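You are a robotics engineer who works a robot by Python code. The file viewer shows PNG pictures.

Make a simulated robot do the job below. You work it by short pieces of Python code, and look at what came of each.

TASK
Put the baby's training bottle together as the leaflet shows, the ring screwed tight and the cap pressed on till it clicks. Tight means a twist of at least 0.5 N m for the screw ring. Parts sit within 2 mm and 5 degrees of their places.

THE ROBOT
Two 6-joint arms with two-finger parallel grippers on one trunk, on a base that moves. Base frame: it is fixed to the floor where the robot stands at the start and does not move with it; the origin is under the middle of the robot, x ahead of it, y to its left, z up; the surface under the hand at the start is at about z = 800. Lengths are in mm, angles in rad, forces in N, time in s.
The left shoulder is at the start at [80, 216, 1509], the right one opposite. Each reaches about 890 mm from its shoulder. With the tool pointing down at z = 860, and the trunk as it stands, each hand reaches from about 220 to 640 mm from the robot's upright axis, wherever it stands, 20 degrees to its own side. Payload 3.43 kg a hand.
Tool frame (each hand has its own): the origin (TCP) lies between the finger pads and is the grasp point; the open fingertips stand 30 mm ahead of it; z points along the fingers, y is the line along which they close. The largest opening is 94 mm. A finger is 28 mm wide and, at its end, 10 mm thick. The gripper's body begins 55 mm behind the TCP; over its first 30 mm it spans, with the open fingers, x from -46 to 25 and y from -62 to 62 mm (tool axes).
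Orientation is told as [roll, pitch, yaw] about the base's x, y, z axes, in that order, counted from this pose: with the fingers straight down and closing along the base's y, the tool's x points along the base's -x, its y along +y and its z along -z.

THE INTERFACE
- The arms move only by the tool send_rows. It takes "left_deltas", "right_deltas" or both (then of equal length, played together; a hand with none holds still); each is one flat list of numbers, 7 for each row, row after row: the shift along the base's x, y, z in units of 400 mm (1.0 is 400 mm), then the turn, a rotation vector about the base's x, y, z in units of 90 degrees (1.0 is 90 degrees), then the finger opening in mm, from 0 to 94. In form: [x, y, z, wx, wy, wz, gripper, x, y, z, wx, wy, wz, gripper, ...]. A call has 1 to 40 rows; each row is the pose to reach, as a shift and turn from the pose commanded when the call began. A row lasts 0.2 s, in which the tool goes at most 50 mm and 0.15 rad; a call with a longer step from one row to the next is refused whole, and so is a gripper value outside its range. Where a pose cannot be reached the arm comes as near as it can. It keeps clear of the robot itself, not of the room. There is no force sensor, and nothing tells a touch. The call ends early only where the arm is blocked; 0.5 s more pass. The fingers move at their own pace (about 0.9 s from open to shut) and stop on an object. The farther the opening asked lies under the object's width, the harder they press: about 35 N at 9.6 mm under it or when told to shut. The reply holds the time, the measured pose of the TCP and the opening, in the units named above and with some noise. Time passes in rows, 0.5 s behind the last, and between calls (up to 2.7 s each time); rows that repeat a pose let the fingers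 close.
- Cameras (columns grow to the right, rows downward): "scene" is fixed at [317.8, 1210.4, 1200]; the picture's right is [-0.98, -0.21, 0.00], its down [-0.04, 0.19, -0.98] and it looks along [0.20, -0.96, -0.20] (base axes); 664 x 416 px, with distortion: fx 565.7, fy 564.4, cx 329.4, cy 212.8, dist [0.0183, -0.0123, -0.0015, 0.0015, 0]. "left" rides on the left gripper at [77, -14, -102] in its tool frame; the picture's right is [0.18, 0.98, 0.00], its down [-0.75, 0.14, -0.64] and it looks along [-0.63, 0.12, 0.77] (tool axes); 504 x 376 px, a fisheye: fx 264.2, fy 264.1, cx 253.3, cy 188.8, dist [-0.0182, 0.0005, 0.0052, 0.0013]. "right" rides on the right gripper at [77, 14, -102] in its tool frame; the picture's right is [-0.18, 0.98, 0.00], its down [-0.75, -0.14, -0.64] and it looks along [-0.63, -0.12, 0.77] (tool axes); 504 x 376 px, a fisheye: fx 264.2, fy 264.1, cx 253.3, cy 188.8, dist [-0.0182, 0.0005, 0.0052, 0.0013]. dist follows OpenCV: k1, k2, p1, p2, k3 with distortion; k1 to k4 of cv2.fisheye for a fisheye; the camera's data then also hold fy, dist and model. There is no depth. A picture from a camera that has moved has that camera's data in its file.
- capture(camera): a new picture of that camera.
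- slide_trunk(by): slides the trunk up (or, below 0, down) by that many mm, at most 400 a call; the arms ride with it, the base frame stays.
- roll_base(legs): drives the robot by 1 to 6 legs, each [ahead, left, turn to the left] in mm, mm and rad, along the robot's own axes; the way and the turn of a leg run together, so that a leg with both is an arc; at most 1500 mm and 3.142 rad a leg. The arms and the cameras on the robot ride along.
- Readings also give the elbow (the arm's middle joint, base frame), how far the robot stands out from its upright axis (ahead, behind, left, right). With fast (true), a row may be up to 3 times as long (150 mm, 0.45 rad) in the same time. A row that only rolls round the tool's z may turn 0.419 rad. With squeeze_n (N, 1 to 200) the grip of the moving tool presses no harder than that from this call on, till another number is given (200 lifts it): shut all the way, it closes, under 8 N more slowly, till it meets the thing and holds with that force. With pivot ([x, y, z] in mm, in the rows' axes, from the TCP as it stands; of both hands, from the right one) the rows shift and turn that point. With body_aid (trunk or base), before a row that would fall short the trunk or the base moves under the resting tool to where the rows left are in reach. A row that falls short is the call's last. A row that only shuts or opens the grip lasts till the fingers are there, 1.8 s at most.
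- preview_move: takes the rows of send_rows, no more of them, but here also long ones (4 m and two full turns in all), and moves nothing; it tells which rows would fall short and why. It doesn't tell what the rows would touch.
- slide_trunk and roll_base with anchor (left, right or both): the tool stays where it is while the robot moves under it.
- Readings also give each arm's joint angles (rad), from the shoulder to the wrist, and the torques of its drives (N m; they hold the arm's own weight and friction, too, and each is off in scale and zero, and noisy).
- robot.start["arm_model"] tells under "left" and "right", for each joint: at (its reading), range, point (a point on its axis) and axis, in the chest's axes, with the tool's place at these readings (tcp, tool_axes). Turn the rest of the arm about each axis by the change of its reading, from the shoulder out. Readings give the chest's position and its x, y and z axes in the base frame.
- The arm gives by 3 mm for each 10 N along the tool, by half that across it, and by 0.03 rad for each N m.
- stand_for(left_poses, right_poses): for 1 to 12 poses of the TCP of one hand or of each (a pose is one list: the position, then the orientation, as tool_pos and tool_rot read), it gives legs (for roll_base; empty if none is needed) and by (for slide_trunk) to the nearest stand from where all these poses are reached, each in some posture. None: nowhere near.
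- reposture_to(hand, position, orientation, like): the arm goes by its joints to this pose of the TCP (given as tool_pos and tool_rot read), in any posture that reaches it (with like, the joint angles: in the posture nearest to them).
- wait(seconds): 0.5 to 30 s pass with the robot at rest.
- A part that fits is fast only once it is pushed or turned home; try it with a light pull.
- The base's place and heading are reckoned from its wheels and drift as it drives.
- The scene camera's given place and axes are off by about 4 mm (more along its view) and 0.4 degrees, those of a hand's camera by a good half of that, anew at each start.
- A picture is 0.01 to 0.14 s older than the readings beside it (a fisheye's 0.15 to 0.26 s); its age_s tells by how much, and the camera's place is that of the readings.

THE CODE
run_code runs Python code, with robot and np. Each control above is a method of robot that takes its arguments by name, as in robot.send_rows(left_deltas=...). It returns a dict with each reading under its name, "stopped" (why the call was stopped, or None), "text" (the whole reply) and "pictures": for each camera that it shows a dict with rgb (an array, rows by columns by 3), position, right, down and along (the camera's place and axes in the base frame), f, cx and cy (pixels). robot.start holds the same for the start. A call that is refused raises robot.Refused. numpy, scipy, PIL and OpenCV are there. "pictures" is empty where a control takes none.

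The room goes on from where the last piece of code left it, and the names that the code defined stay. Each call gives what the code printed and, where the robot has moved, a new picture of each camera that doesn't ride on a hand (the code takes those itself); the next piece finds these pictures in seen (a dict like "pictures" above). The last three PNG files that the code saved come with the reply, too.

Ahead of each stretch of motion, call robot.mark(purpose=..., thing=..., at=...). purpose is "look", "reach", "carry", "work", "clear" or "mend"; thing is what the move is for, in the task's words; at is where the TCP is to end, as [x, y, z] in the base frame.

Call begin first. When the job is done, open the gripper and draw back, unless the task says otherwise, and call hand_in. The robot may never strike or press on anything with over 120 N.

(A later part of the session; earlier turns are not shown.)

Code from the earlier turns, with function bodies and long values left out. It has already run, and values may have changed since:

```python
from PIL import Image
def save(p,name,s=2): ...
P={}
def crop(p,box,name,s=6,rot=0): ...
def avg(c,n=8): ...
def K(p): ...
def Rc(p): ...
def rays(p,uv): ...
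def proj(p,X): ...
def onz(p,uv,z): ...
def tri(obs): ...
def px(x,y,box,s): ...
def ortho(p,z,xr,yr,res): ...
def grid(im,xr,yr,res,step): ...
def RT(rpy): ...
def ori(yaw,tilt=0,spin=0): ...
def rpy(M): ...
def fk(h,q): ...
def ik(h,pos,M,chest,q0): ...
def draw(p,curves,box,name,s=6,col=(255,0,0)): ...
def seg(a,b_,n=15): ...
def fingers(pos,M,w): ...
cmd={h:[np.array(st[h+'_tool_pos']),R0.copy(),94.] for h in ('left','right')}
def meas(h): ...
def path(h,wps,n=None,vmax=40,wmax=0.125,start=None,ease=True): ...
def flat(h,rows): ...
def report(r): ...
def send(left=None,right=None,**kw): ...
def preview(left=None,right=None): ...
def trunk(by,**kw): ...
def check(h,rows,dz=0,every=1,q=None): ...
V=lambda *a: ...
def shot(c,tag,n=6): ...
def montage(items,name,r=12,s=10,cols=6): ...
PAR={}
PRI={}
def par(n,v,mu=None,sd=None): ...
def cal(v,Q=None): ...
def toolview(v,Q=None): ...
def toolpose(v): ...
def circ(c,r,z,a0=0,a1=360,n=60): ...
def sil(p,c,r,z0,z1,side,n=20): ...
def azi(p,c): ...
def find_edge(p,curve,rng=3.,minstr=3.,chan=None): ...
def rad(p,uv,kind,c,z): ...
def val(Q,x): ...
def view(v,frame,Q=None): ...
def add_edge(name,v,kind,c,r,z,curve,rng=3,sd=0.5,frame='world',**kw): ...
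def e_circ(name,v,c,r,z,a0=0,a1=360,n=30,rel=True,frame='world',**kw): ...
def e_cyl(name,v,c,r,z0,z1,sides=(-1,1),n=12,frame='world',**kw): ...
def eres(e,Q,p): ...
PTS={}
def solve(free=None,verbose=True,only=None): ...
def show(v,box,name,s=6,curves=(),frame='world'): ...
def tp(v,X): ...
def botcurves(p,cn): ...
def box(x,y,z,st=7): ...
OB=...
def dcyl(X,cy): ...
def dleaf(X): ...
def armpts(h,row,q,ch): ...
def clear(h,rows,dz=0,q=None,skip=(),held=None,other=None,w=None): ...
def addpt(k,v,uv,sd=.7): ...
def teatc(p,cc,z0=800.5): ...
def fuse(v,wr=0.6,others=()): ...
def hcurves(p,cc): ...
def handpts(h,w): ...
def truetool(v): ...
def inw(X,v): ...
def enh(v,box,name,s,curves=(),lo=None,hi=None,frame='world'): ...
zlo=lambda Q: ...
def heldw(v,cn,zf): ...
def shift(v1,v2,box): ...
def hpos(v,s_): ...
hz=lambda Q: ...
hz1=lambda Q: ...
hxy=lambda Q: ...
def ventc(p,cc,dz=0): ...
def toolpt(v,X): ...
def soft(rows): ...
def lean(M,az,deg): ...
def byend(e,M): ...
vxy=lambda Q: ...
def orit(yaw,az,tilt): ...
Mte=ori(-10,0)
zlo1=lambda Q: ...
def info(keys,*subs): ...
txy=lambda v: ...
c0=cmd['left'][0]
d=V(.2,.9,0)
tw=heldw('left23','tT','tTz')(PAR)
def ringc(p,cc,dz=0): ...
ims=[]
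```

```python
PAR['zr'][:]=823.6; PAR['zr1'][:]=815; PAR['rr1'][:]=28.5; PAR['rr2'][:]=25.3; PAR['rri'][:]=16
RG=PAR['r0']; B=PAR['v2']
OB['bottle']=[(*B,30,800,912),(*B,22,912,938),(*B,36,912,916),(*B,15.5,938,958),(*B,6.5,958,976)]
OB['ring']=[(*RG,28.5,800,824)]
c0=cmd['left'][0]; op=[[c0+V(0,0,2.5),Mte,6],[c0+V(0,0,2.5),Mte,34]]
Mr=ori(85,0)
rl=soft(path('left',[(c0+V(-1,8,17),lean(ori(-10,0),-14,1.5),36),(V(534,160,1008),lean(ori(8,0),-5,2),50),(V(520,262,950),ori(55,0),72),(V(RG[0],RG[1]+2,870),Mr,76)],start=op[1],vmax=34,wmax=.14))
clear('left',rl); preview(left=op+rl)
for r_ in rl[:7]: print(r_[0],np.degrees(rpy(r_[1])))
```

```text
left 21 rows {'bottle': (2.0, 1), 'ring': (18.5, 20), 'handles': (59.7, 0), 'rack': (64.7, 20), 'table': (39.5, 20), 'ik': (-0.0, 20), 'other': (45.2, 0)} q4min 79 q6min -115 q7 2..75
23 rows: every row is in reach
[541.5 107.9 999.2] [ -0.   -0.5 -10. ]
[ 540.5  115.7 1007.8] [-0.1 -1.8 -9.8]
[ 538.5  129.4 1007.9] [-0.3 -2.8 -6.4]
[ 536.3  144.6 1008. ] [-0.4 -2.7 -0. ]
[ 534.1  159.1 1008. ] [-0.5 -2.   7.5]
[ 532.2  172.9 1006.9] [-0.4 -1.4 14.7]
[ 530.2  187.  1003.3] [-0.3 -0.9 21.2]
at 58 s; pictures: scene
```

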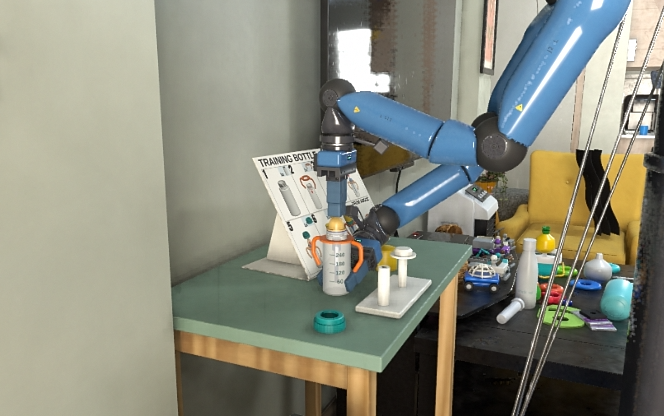

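```python
rl=soft(path('left',[(c0+V(-1.5,2.5,24),lean(ori(-10,0),-14,3.5),38),(V(536,135,1020),lean(ori(-2,0),-8,5),46),(V(520,255,960),lean(ori(48,0),5,1),72),(V(RG[0],RG[1]+2,870),Mr,76)],start=op[1],vmax=34,wmax=.14))
clear('left',rl[1:]); preview(left=op+rl)
for r_ in rl[:7]: print(r_[0],np.degrees(rpy(r_[1])))
```

```text
left 18 rows {'bottle': (12.1, 0), 'ring': (18.5, 17), 'rack': (64.7, 17), 'table': (39.5, 17), 'ik': (-0.0, 17), 'other': (50.3, 0)} q4min 79 q6min -114 q7 3..75
21 rows: every row is in reach
[ 541.5  105.6 1000.3] [ -0.1  -0.9 -10.1]
[ 540.3  107.9 1014.8] [ -0.2  -3.5 -10. ]
[ 537.3  125.9 1019.5] [-0.4 -5.  -5.1]
[ 534.4  145.7 1019.4] [-0.6 -4.9  2.5]
[ 531.8  164.  1016.2] [-0.8 -4.5  9.7]
[ 529.3  182.  1010.4] [-0.9 -3.9 16.4]
[ 526.9  199.3 1002.5] [-1.  -3.3 22.8]
at 58 s; pictures: scene
```

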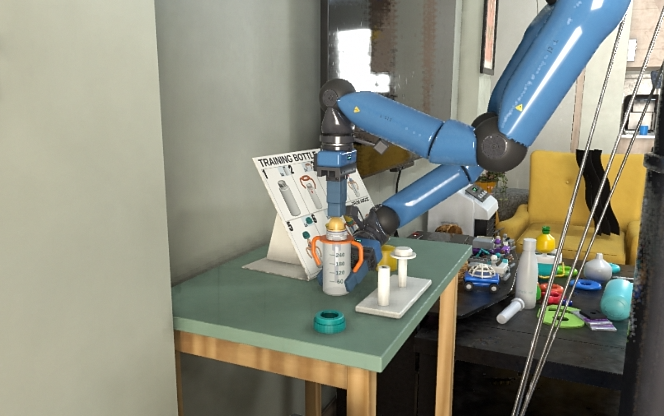

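```python
robot.mark(purpose='clear',thing='teat',at=list(rl[1][0]))
send(left=op)
for c_ in ('scene','left'): shot(c_,'24',8)
fuse('left24'); PRI['v_left24']=(np.zeros(6),V(2.5,2.5,2.5,1.1,1.1,1.1))
e_circ('h2l24a','left24','h2','rh','zh1b',55,125,14,chan=(1,0,-1)); e_circ('h2l24b','left24','h2','rh','zh1b',-125,-55,14,chan=(1,0,-1)); e_circ('h2l24c','left24','h2','rh',zlo1,-10,45,12,chan=(1,0,-1))
solve(free=['v_left24'],only=lambda k:'l24' in k,verbose=False)
show('left24',(190,20,320,180),'a.png',8,[circ(PAR['v2'],20.6,931.6),circ(PAR['v2'],4.5,974)])
show('scene24',(320,205,355,245),'b.png',25,[circ(PAR['v2'],20.6,933)])
```

```text
t 58.8 stopped None trunk [-770.0, 70.0] base [2.7, -0.7, -0.001]
left [541.5 100.6 991.7] err [-0.3 -4.8 -1.6] roterr(mrad) [-2.3  4.5 -1.5] w 33.8 q [-0.237, 0.368, 0.0, 1.564, 0.003, -1.934, 0.063] tq [0.36, 14.88, 0.7, 6.28, 0.01, 0.0, -0.09]
right [537.1  89.  832.8] err [ 0.5 -0.3 -0.4] roterr(mrad) [-0.8 -2.3 -7.2] w 57.0 q [-0.323, 0.356, 0.0, 0.653, 1.52, -0.778, 1.183] tq [-0.41, 12.96, 0.27, 4.28, 0.55, -0.26, -0.03]
at 59 s; pictures: scene, a.png, b.png
```

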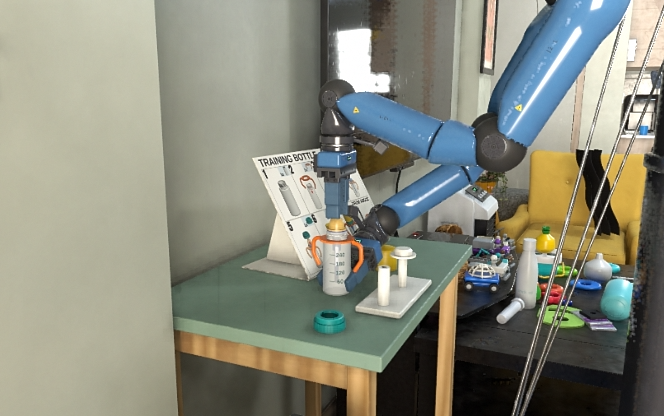

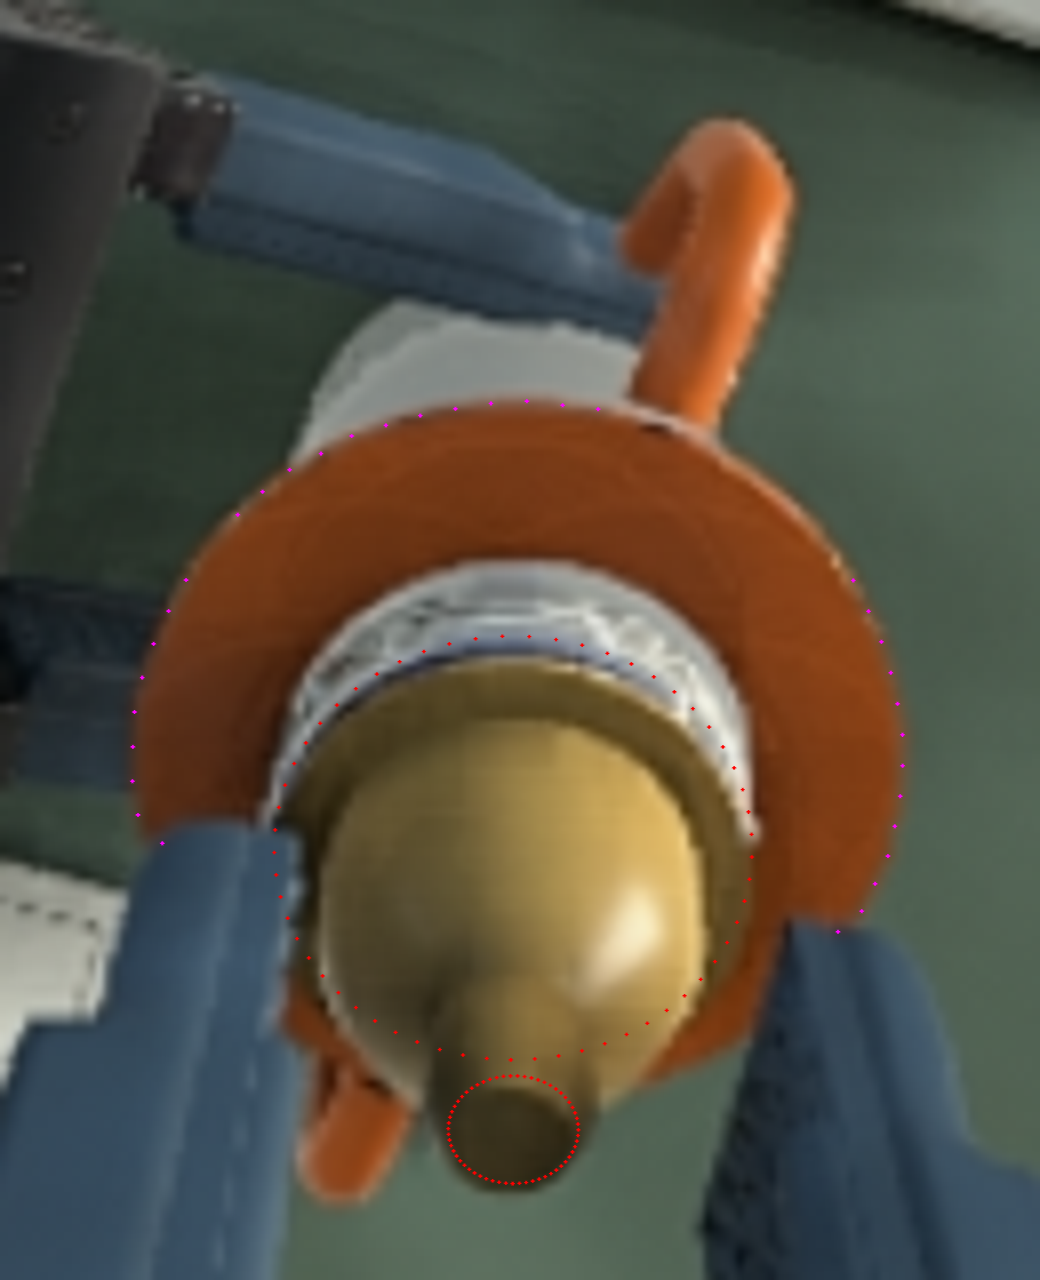

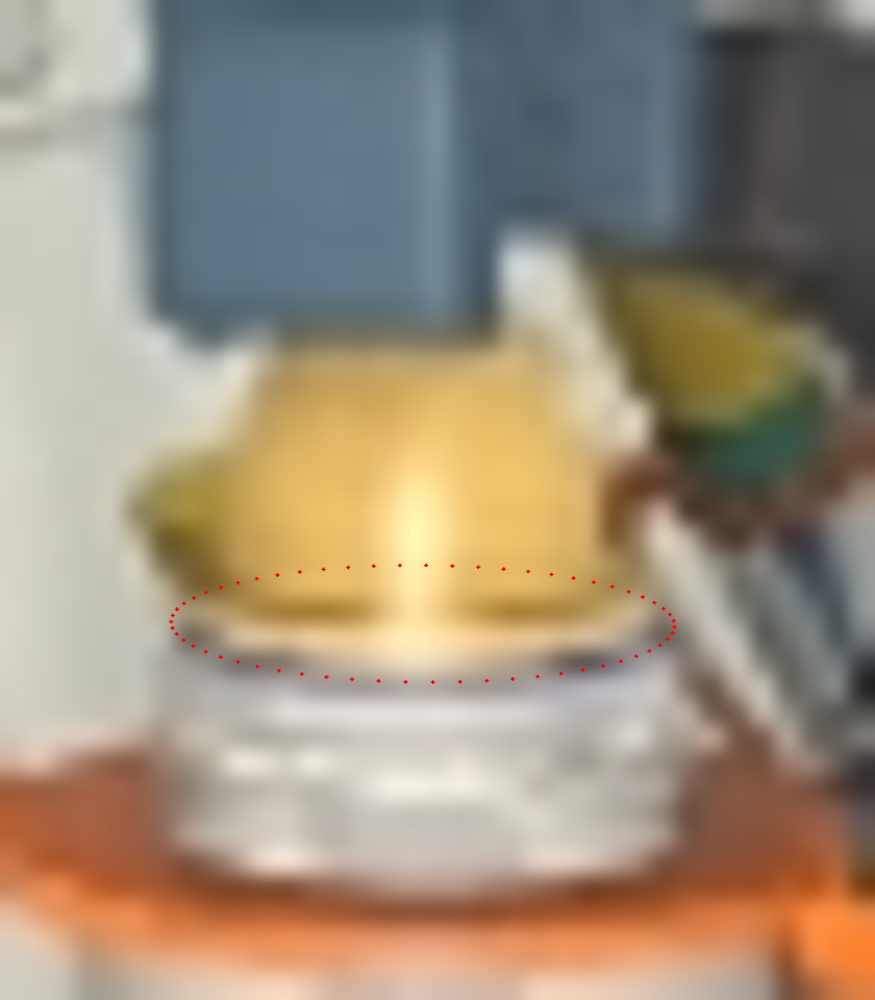

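```python
robot.mark(purpose='reach',thing='screw ring',at=[float(RG[0]),float(RG[1]),834])
send(left=rl)
for c_ in ('scene','left'): shot(c_,'25',8)
fuse('left25'); PRI['v_left25']=(np.zeros(6),V(2.5,2.5,2.5,1.1,1.1,1.1))
show('left25',(150,20,360,220),'a.png',6,ringc(cal('left25'),RG))
show('scene25',(290,200,380,340),'b.png',9,[circ(PAR['v2'],20.6,933)])
```

```text
t 62.7 stopped None trunk [-770.0, 70.0] base [2.7, -0.7, -0.001]
left [517.5 290.6 867.9] err [ 0.8 -1.2 -2.1] roterr(mrad) [-1.7  3.2  0.5] w 78.2 q [0.169, 0.25, 0.0, 1.353, 0.002, -1.604, 1.314] tq [1.25, 12.4, -0.03, 6.67, -0.05, 0.14, -0.11]
right [537.1  88.9 832.8] err [ 0.5 -0.4 -0.4] roterr(mrad) [-0.5 -1.5 -5.3] w 56.9 q [-0.323, 0.356, 0.0, 0.653, 1.522, -0.778, 1.182] tq [-0.49, 13.41, 0.21, 4.56, 0.5, -0.19, 0.04]
at 63 s; pictures: scene, a.png, b.png
```

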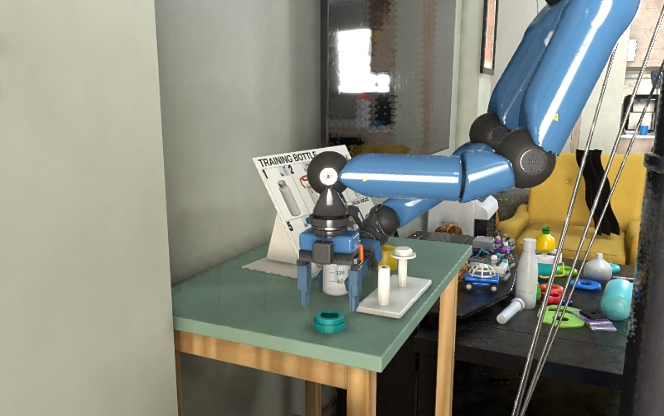

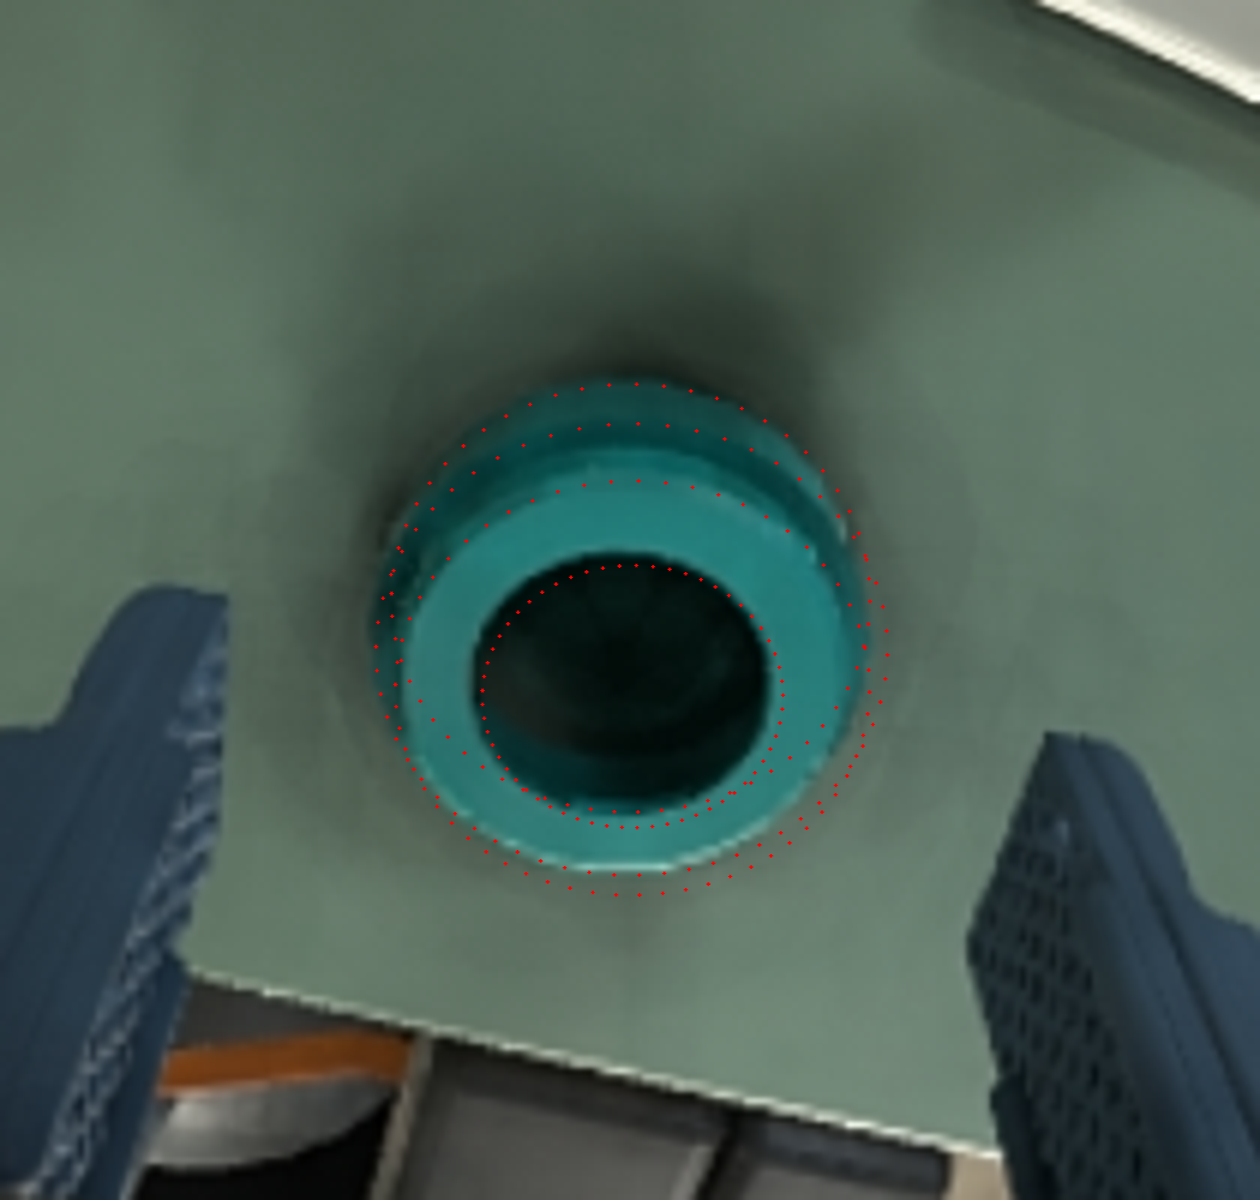

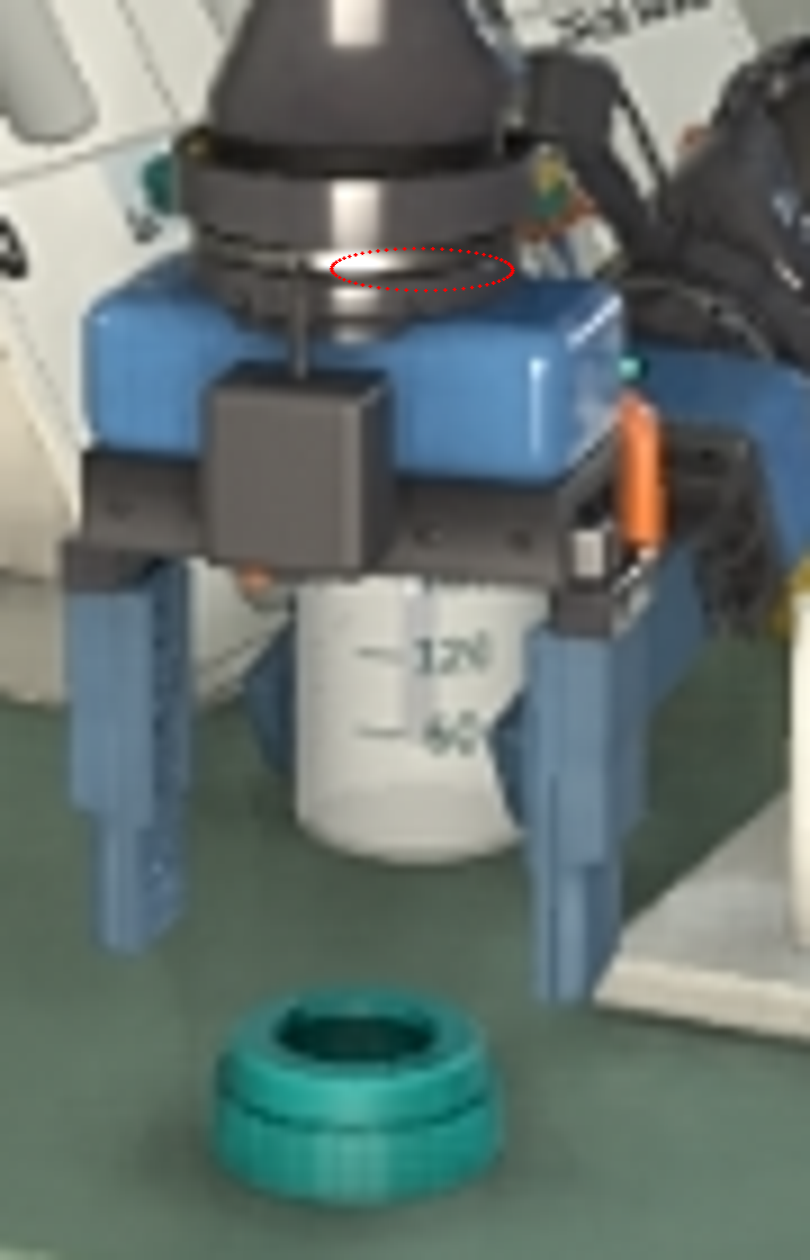

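```python
for k in list(PTS):
    if k.startswith('ring'): PTS.pop(k)
PAR.pop('p_ring')
for v in ('right16','right17'): PRI['v_'+v]=(np.zeros(6),V(3,3,3,1.3,1.3,1.3))
for v,rg in (('left25',4),('left0',2.5),('left14',2.5),('right16',3),('right17',3),('right14',3)):
    e_circ('rg_'+v,v,'r0','rri','zr',-140,140,24,rng=rg,chan=(0,1,1))
e_circ('rg_s','scene23','r0','rri','zr',-60,60,8,rng=2,chan=(0,1,1)); e_circ('rg_s2','scene23','r0','rri','zr',130,230,8,rng=1.5,chan=(0,1,1))
e_cyl('rg_sc','scene23','r0','rr1',803,812,n=4,rng=2,chan=(-1,.3,.7))
e_circ('rg_b25','left25','r0','rr1','zt',-55,55,14,rng=3,chan=(-1,.3,.7),minstr=1.5)
e_circ('rg_t25','left25','r0','rr2','zr',130,230,14,rng=5,chan=(-1,.3,.7),minstr=1.5)
PTS['sf25a']=('scene25','world',toolpt('left25',(-13.5,-44,29.5)),px(122,953,(290,200),9),.6)
PTS['sf25b']=('scene25','world',toolpt('left25',(-13.5,44,29.5)),px(562,1003,(290,200),9),.6)
FIX=('hsh','rhead','zr1','rtd','v_left21','v_left22','v_left23','v_left24','v2','h2')
use=lambda k:not any(s_ in k for s_ in('l21','s21','l22','left22','ts2','l23','l24'))
solve(free=[n for n in PAR if n not in FIX],verbose=False,only=use)
info(('c_scene','c_left','v_left25','r0','rri','zr','rr1','rr2','zt','bot2','v1'),'rg_')
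t,M=truetool('left25'); print('tool',t,'ring in tool',M.T@(np.r_[PAR['r0'],810]-t))
show('left25',(195,70,315,180),'a.png',10)
```

```text
{'c_scene': [-8.1, -2.2, -5.2, -4.0, -2.6, 3.4], 'c_left': [-1.1, 0.6, -0.1, -0.6, -1.5, -3.2], 'v_left25': [-0.7, 0.3, -0.3, 0.8, 0.7, -0.6], 'r0': [517.3, 289.4], 'rri': [16.0], 'zr': [822.7], 'rr1': [27.7], 'rr2': [23.9], 'zt': [800.5], 'bot2': [543.2, 102.1], 'v1': [543.0, 102.4]}
rg_left25 24 0.07 0.24; rg_left0 24 -0.02 0.26; rg_left14 24 -0.01 0.13; rg_right16 24 0.07 0.10; rg_right17 24 0.04 0.13; rg_right14 24 0.18 0.11; rg_s 8 -0.54 0.11; rg_s2 8 -0.93 0.56; rg_sc-1 4 -0.16 0.04; rg_sc1 4 0.10 0.08; rg_b25 14 0.20 1.04; rg_t25 14 0.02 0.27; 
tool [517.  290.4 869.4] ring in tool [ 0.8 -0.4 59.4]
at 63 s; pictures: a.png
```

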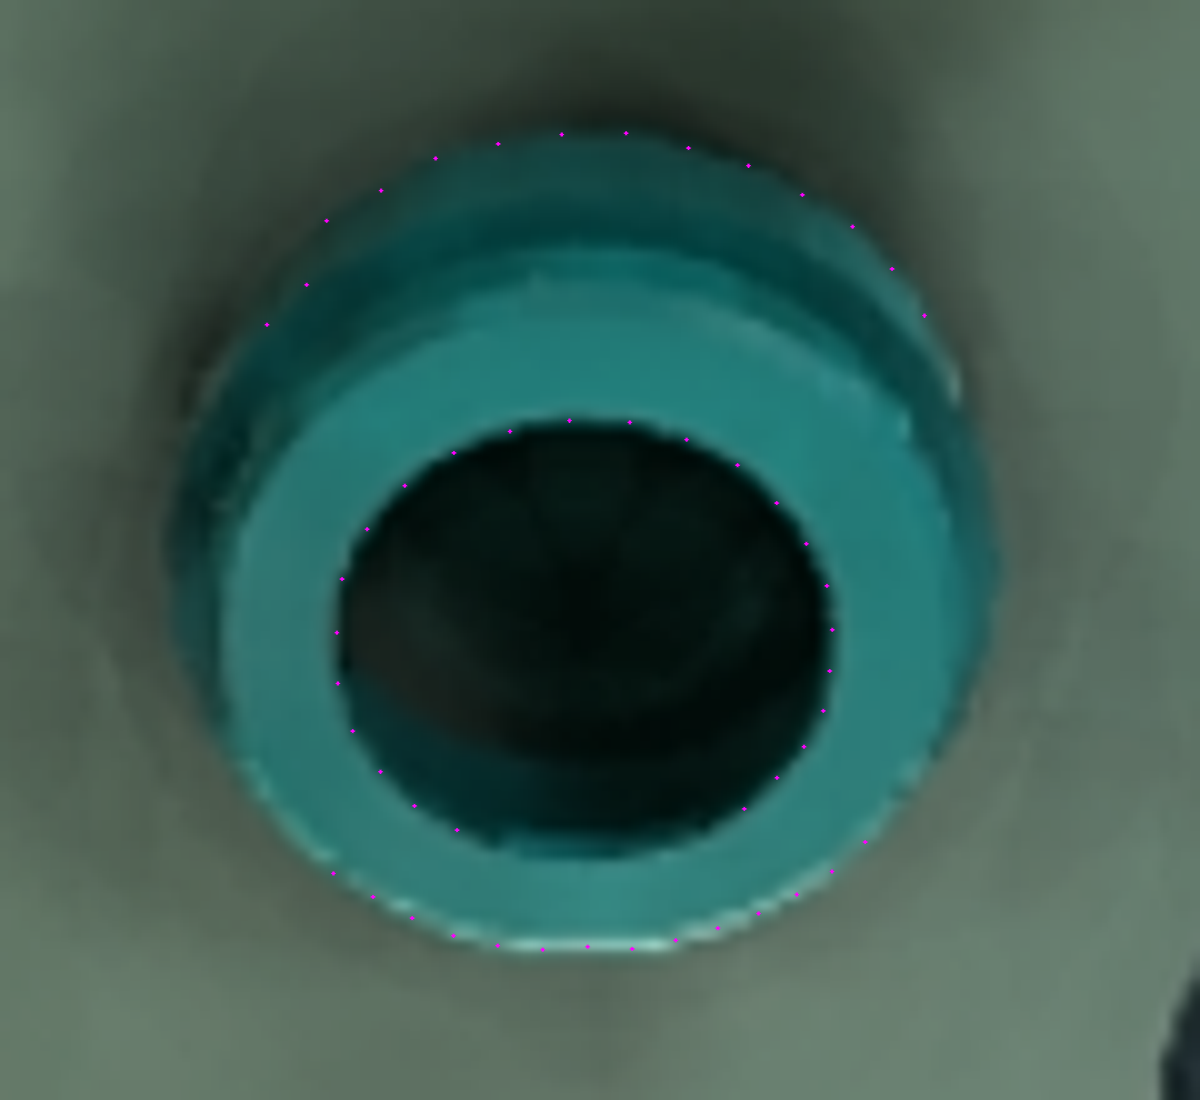

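```python
Gr=cmd['left'][0]+V(.3,-1.0,-34.4)
rl=path('left',[(Gr,Mr,68)],vmax=12)
send(left=rl+[[Gr,Mr,68],[Gr,Mr,42]])
for c_ in ('scene','left'): shot(c_,'26',8)
fuse('left26'); PRI['v_left26']=(np.zeros(6),V(2.5,2.5,2.5,1.1,1.1,1.1))
par('rT',[0,0]); par('rTz',[11.5],sd=[.8])
e_circ('rT_in','left26','rT','rri','rTz',-140,140,30,rng=4,chan=(0,1,1),frame='tool')
e_circ('rT_t','left26','rT','rr2','rTz',130,230,14,rng=4,chan=(-1,.3,.7),minstr=1.5,frame='tool')
solve(free=['rT','rTz'],only=lambda k:k[:2]=='rT')
print(toolpose('left26')[0])
show('left26',(160,70,350,230),'a.png',7,ringc(cal('left26'),PAR['r0']))
show('scene26',(295,280,365,345),'b.png',14)
```

```text
t 64.7 stopped None trunk [-770.0, 70.0] base [2.7, -0.7, -0.001]
left [517.9 289.1 834.6] err [ 0.9 -1.7 -1. ] roterr(mrad) [-1.7  3.2  0.5] w 56.0 q [0.166, 0.264, 0.0, 1.223, 0.002, -1.489, 1.318] tq [0.53, 13.05, 0.1, 7.12, 0.0, 0.04, -0.13]
right [537.1  88.9 832.8] err [ 0.5 -0.4 -0.4] roterr(mrad) [-0.5 -1.5 -5.3] w 56.9 q [-0.323, 0.356, 0.0, 0.653, 1.522, -0.778, 1.183] tq [-0.42, 12.87, 0.25, 4.66, 0.62, -0.23, -0.02]
rT [-0.5 -0.2] +- [0.4 0.2]
rTz [11.3] +- [0.5]
[518.5 288.3 834.4]
at 65 s; pictures: scene, a.png, b.png
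```

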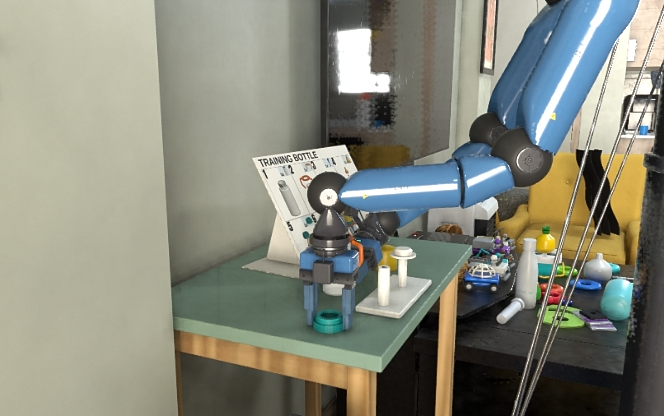

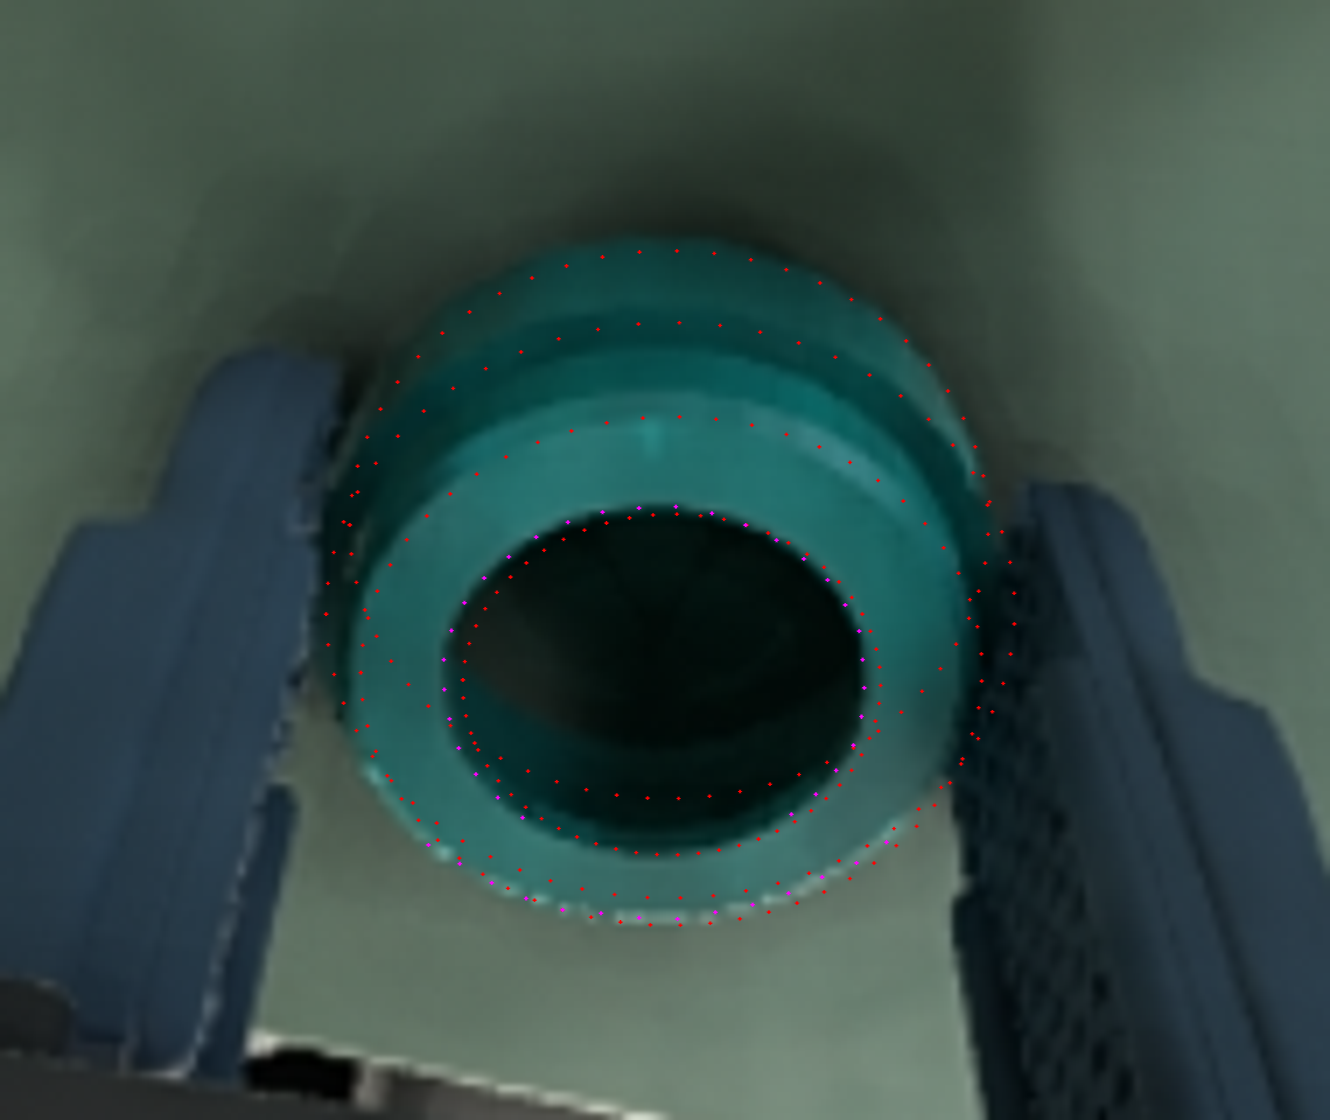

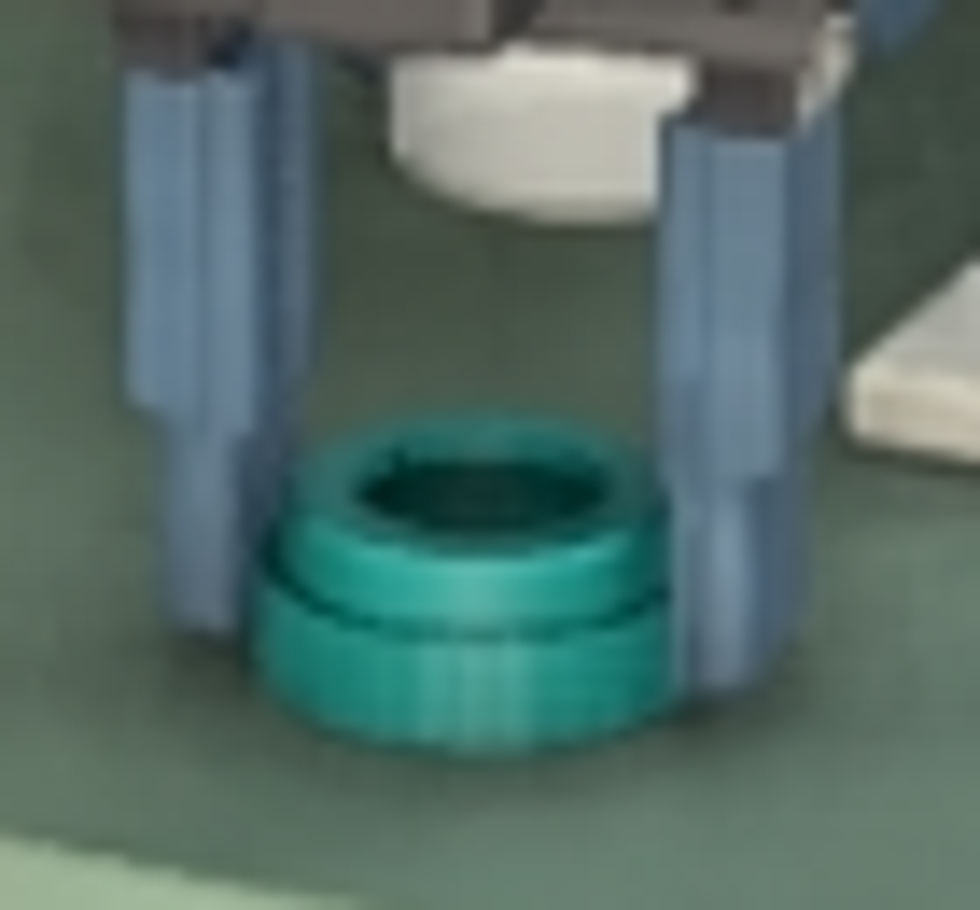

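```python
OB.pop('ring')
heldr=np.vstack([circ((0,0),28,z,n=24) for z in (33.7,20)]+[circ((0,0),22,33.7,n=24),circ((0,0),16,11.3,n=24),circ((0,0),16,14,n=24)])
Y0=153; Ms=ori(Y0,0); c0=cmd['left'][0]; B=PAR['v2']
bx,by=B[0]-.3,B[1]+2.3
def byring(e,M): return (V(*e)-33.7*M[:,2],M,42)
rl=soft(path('left',[(c0+V(1,-3,40),ori(88,0),42),(V(527,225,965),lean(ori(110,0),0,1),42),byring((538,150,990),lean(ori(136,0),-8,6)),byring((bx,by+2,987),lean(ori(149,0),-14,5)),byring((bx,by,965),lean(Ms,-14,1.5)),byring((bx,by,946),Ms)],vmax=32,wmax=.14))
clear('left',rl,held=heldr,w=56); preview(left=rl)
for r_ in rl: print(r_[0]+33.7*r_[1][:,2],np.degrees(rpy(r_[1])))
clear('left',[[V(bx,by,950),ori(y,0),70] for y in np.arange(153,-186,-15)],w=70,q=clear('left',rl[-1:],q=[-.24,.37,0,1.5,0,-1.9,2.9]))
```

```text
left 15 rows {'bottle': (4.2, 12), 'vent': (62.7, 4), 'handles': (32.3, 14), 'rack': (58.7, 0), 'table': (9.3, 0), 'ik': (-0.0, 14), 'other': (27.7, 14)} q4min 73 q6min -114 q7 76..166
15 rows: every row is in reach
[517.1 290.7 809.8] [-0.   0.  85.5]
[517.7 289.  832.5] [-0.   0.  87.1]
[519.1 282.3 861.3] [ 0.  -0.  90.7]
[521.6 266.2 887.7] [-0.  -0.1 96.3]
[524.6 245.3 911. ] [ -0.3   0.  103. ]
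[527.6 224.8 931.5] [ -1.    0.3 110.1]
[530.4 205.8 952.4] [ -1.9   1.1 117.1]
[533.2 186.  972.6] [ -2.9   2.3 123.9]
[536.  165.  986.7] [ -3.6   3.7 130.9]
[539.  141.6 989.9] [ -3.4   5.4 138.2]
[541.5 113.  988.4] [ -2.2   5.8 145.8]
[542.  105.4 974.8] [ -0.6   2.6 152.1]
[542.  105.  953.8] [ -0.1   0.5 153.1]
[542.  105.1 946.8] [ -0.    0.1 153. ]
[542.  105.1 946. ] [  0.   0. 153.]
left 1 rows {'bottle': (3.6, 0), 'handles': (43.7, 0), 'ik': (-0.0, 0), 'other': (34.6, 0)} q4min 89 q6min -110 q7 166..166
left 23 rows {'bottle': (4.0, 0), 'handles': (5.0, 4), 'ik': (-0.0, 22), 'other': (15.5, 22)} q4min 85 q6min -105 q7 -164..166
at 65 s; pictures: scene
```

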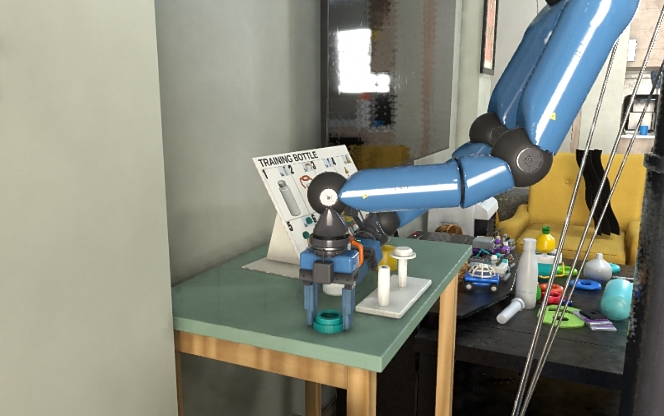

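```python
robot.mark(purpose='carry',thing='screw ring',at=[float(B[0]),float(B[1]),956])
send(left=rl)
for c_ in ('scene','left','right'): shot(c_,'27',8)
fuse('left27'); PRI['v_left27']=(np.zeros(6),V(2.5,2.5,2.5,1.1,1.1,1.1)); fuse('right27')
show('left27',(160,30,350,230),'a.png',6,[circ(PAR['h2'],35.7,915.7),circ(PAR['v2'],4.5,974.5),circ(PAR['v2'],20.5,935.5)])
show('scene27',(300,195,380,275),'b.png',13,[circ(PAR['v2'],20.6,933)])
save(P['right27'],'c.png',2)
```

```text
t 68.2 stopped None trunk [-770.0, 70.0] base [2.7, -0.7, -0.001]
left [542.1 103.7 977.1] err [ 0.1 -1.4 -2.6] roterr(mrad) [-1.8 -1.3 -1.4] w 56.0 q [-0.237, 0.36, 0.0, 1.538, 0.0, -1.895, 2.906] tq [0.16, 14.88, 0.36, 6.95, 0.0, 0.08, -0.17]
right [537.1  88.9 832.8] err [ 0.5 -0.4 -0.4] roterr(mrad) [-0.5 -1.5 -5.3] w 56.9 q [-0.323, 0.356, 0.0, 0.653, 1.522, -0.778, 1.182] tq [0.06, 12.75, 0.17, 4.94, 0.55, -0.25, 0.06]
at 68 s; pictures: scene, a.png, b.png, c.png
```

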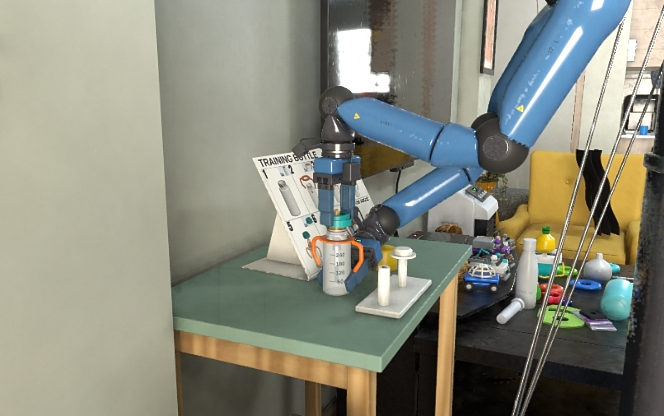

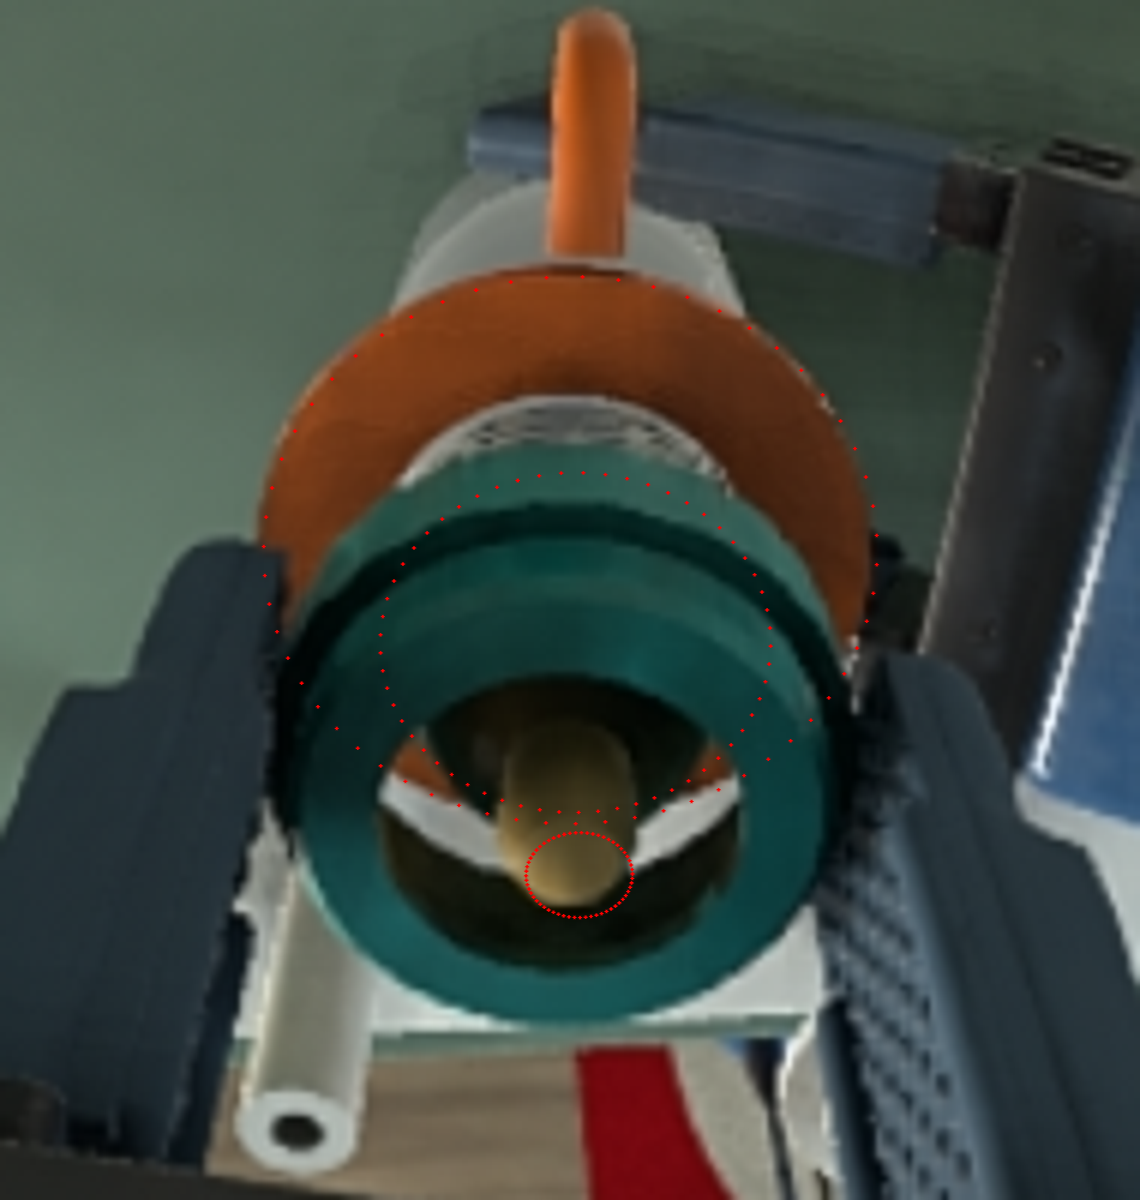

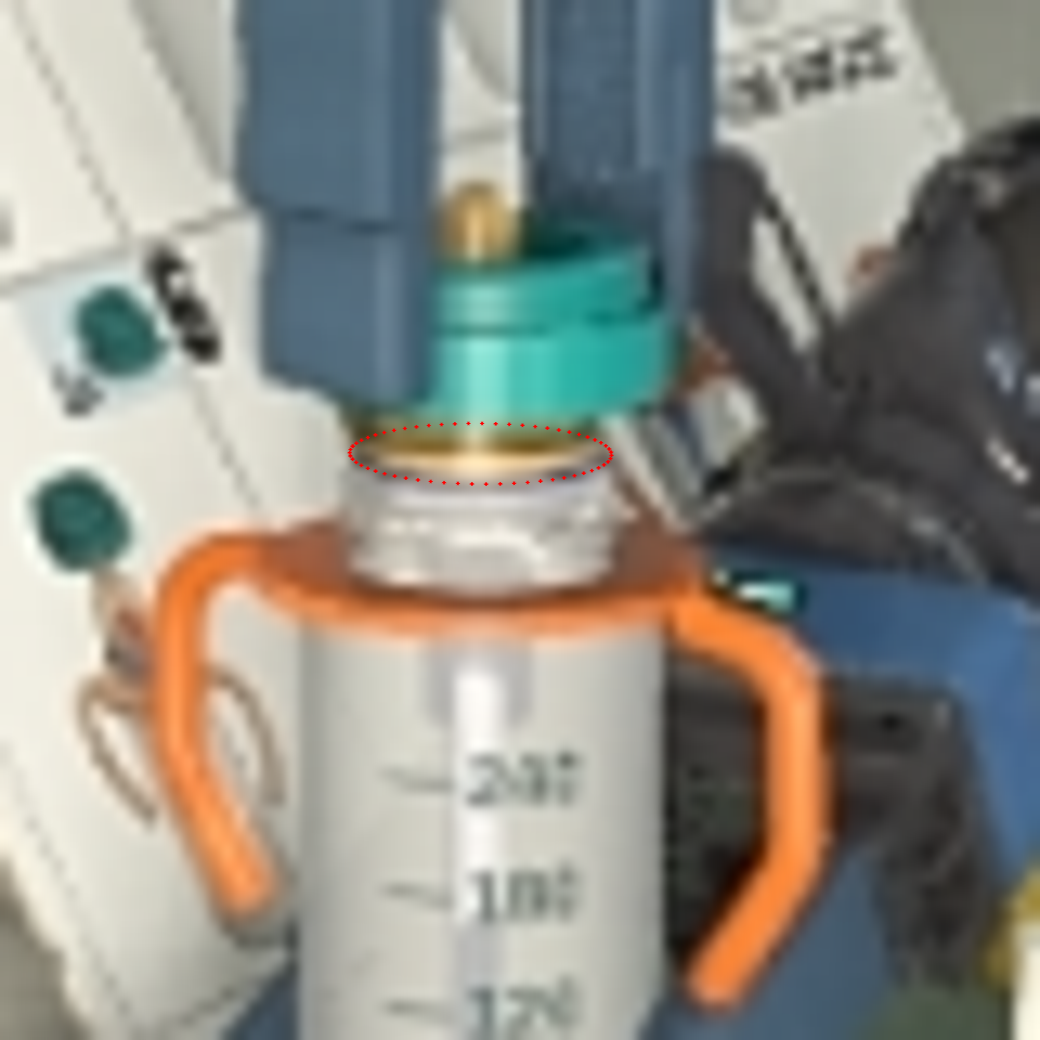

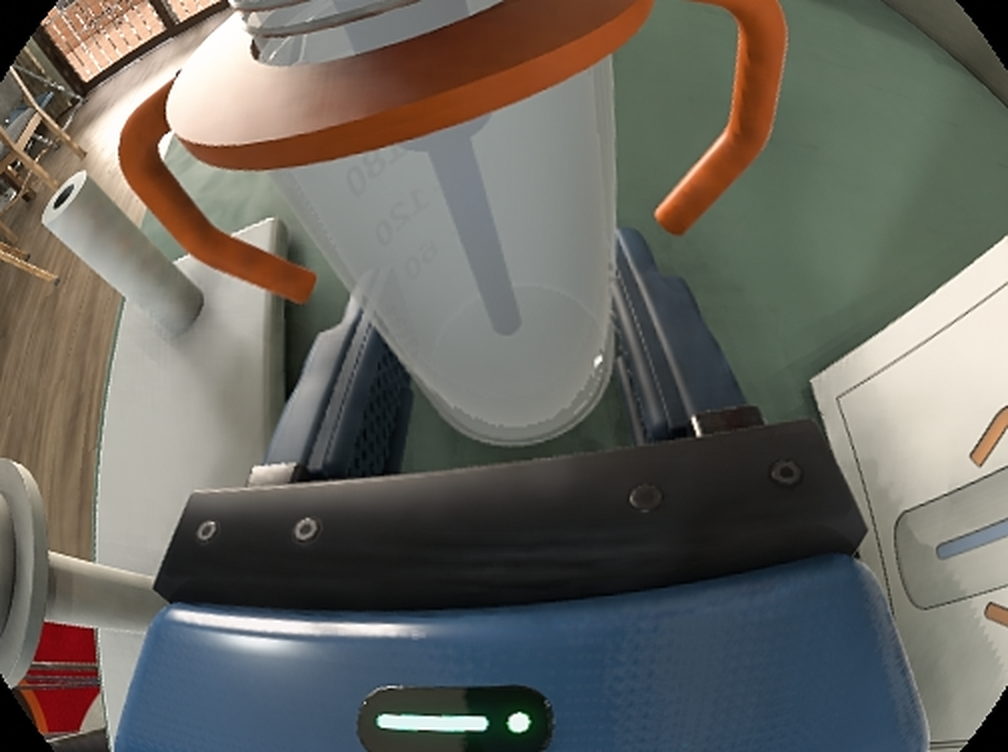

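```python
e_circ('h2l27a','left27','h2','rh','zh1b',50,85,10,chan=(1,0,-1)); e_circ('h2l27b','left27','h2','rh','zh1b',-85,-50,10,chan=(1,0,-1))
e_circ('h2l27c','left27','h2','rh',zlo1,15,45,8,chan=(1,0,-1)); e_circ('h2l27c2','left27','h2','rh',zlo1,-45,-20,8,chan=(1,0,-1)); e_circ('h2l27d','left27','h2','rhi','zh1b',-50,50,14,chan=(1,0,-1),rng=2.5)
par('p_vpost',[*PAR['v0'],884.],sd=[1,1,2]); addpt('vpost','left27',px(297,1130,(160,30),6),.6)
addpt('vpost','scene27',px(843,693,(290,190),9),.6); addpt('vpost','right17',px(499,482,(170,0),6),1.5)
par('rT2',PAR['rT']); par('rTz2',PAR['rTz'],sd=[.4])
e_circ('rT2l27','left27','rT2','rri','rTz2',-150,150,30,rng=2.5,chan=(-1,.5,.5),frame='tool')
par('t2',PAR['v2']); par('zt2',[975.5],sd=[1])
PTS['t2l27']=('left27','world',lambda Q:np.r_[Q['t2'],Q['zt2']],px(570,872,(160,30),6),.6)
PTS['t2s27']=('scene27','world',lambda Q:np.r_[Q['t2'],Q['zt2']],px(479,187,(300,195),13),.4)
e_cyl('t2c27','left27','t2','rnip',965,971,n=5,rng=2.5,chan=(1,0,-1))
PTS['sf27']=('scene27','world',toolpt('left27',(0,-38,29.5)),px(320,392,(300,195),13),.7)
solve(free=['v_left27','p_vpost','rT2','rTz2','t2','zt2'],only=lambda k:'27' in k or 'vpost' in k)
info(('v_left27','v2','h2'),'27')
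print('ring',heldw('left27','rT2',33.7)(PAR))
show('left27',(195,65,315,205),'a.png',9)
```

```text
p_vpost [434.9 185.4 884.6] +- [0.6 0.6 0.9]
rT2 [-0.4 -0.2] +- [0.3 0.2]
rTz2 [11.] +- [0.4]
t2 [543.  102.9] +- [0.5 0.2]
zt2 [975.6] +- [0.6]
{'v_left27': [-0.7, 0.3, 0.2, 0.7, 0.2, -0.3], 'v2': [542.3, 102.8], 'h2': [542.1, 103.2]}
h2l27a 9 0.02 0.33; h2l27b 10 0.01 0.25; h2l27c 8 -0.09 0.07; h2l27c2 8 0.03 0.17; h2l27d 14 -0.14 0.18; rT2l27 30 0.30 0.26; t2c27-1 4 0.02 0.28; t2c271 5 0.14 0.24; 
ring [541.6 103.7 944.6]
at 68 s; pictures: a.png
```

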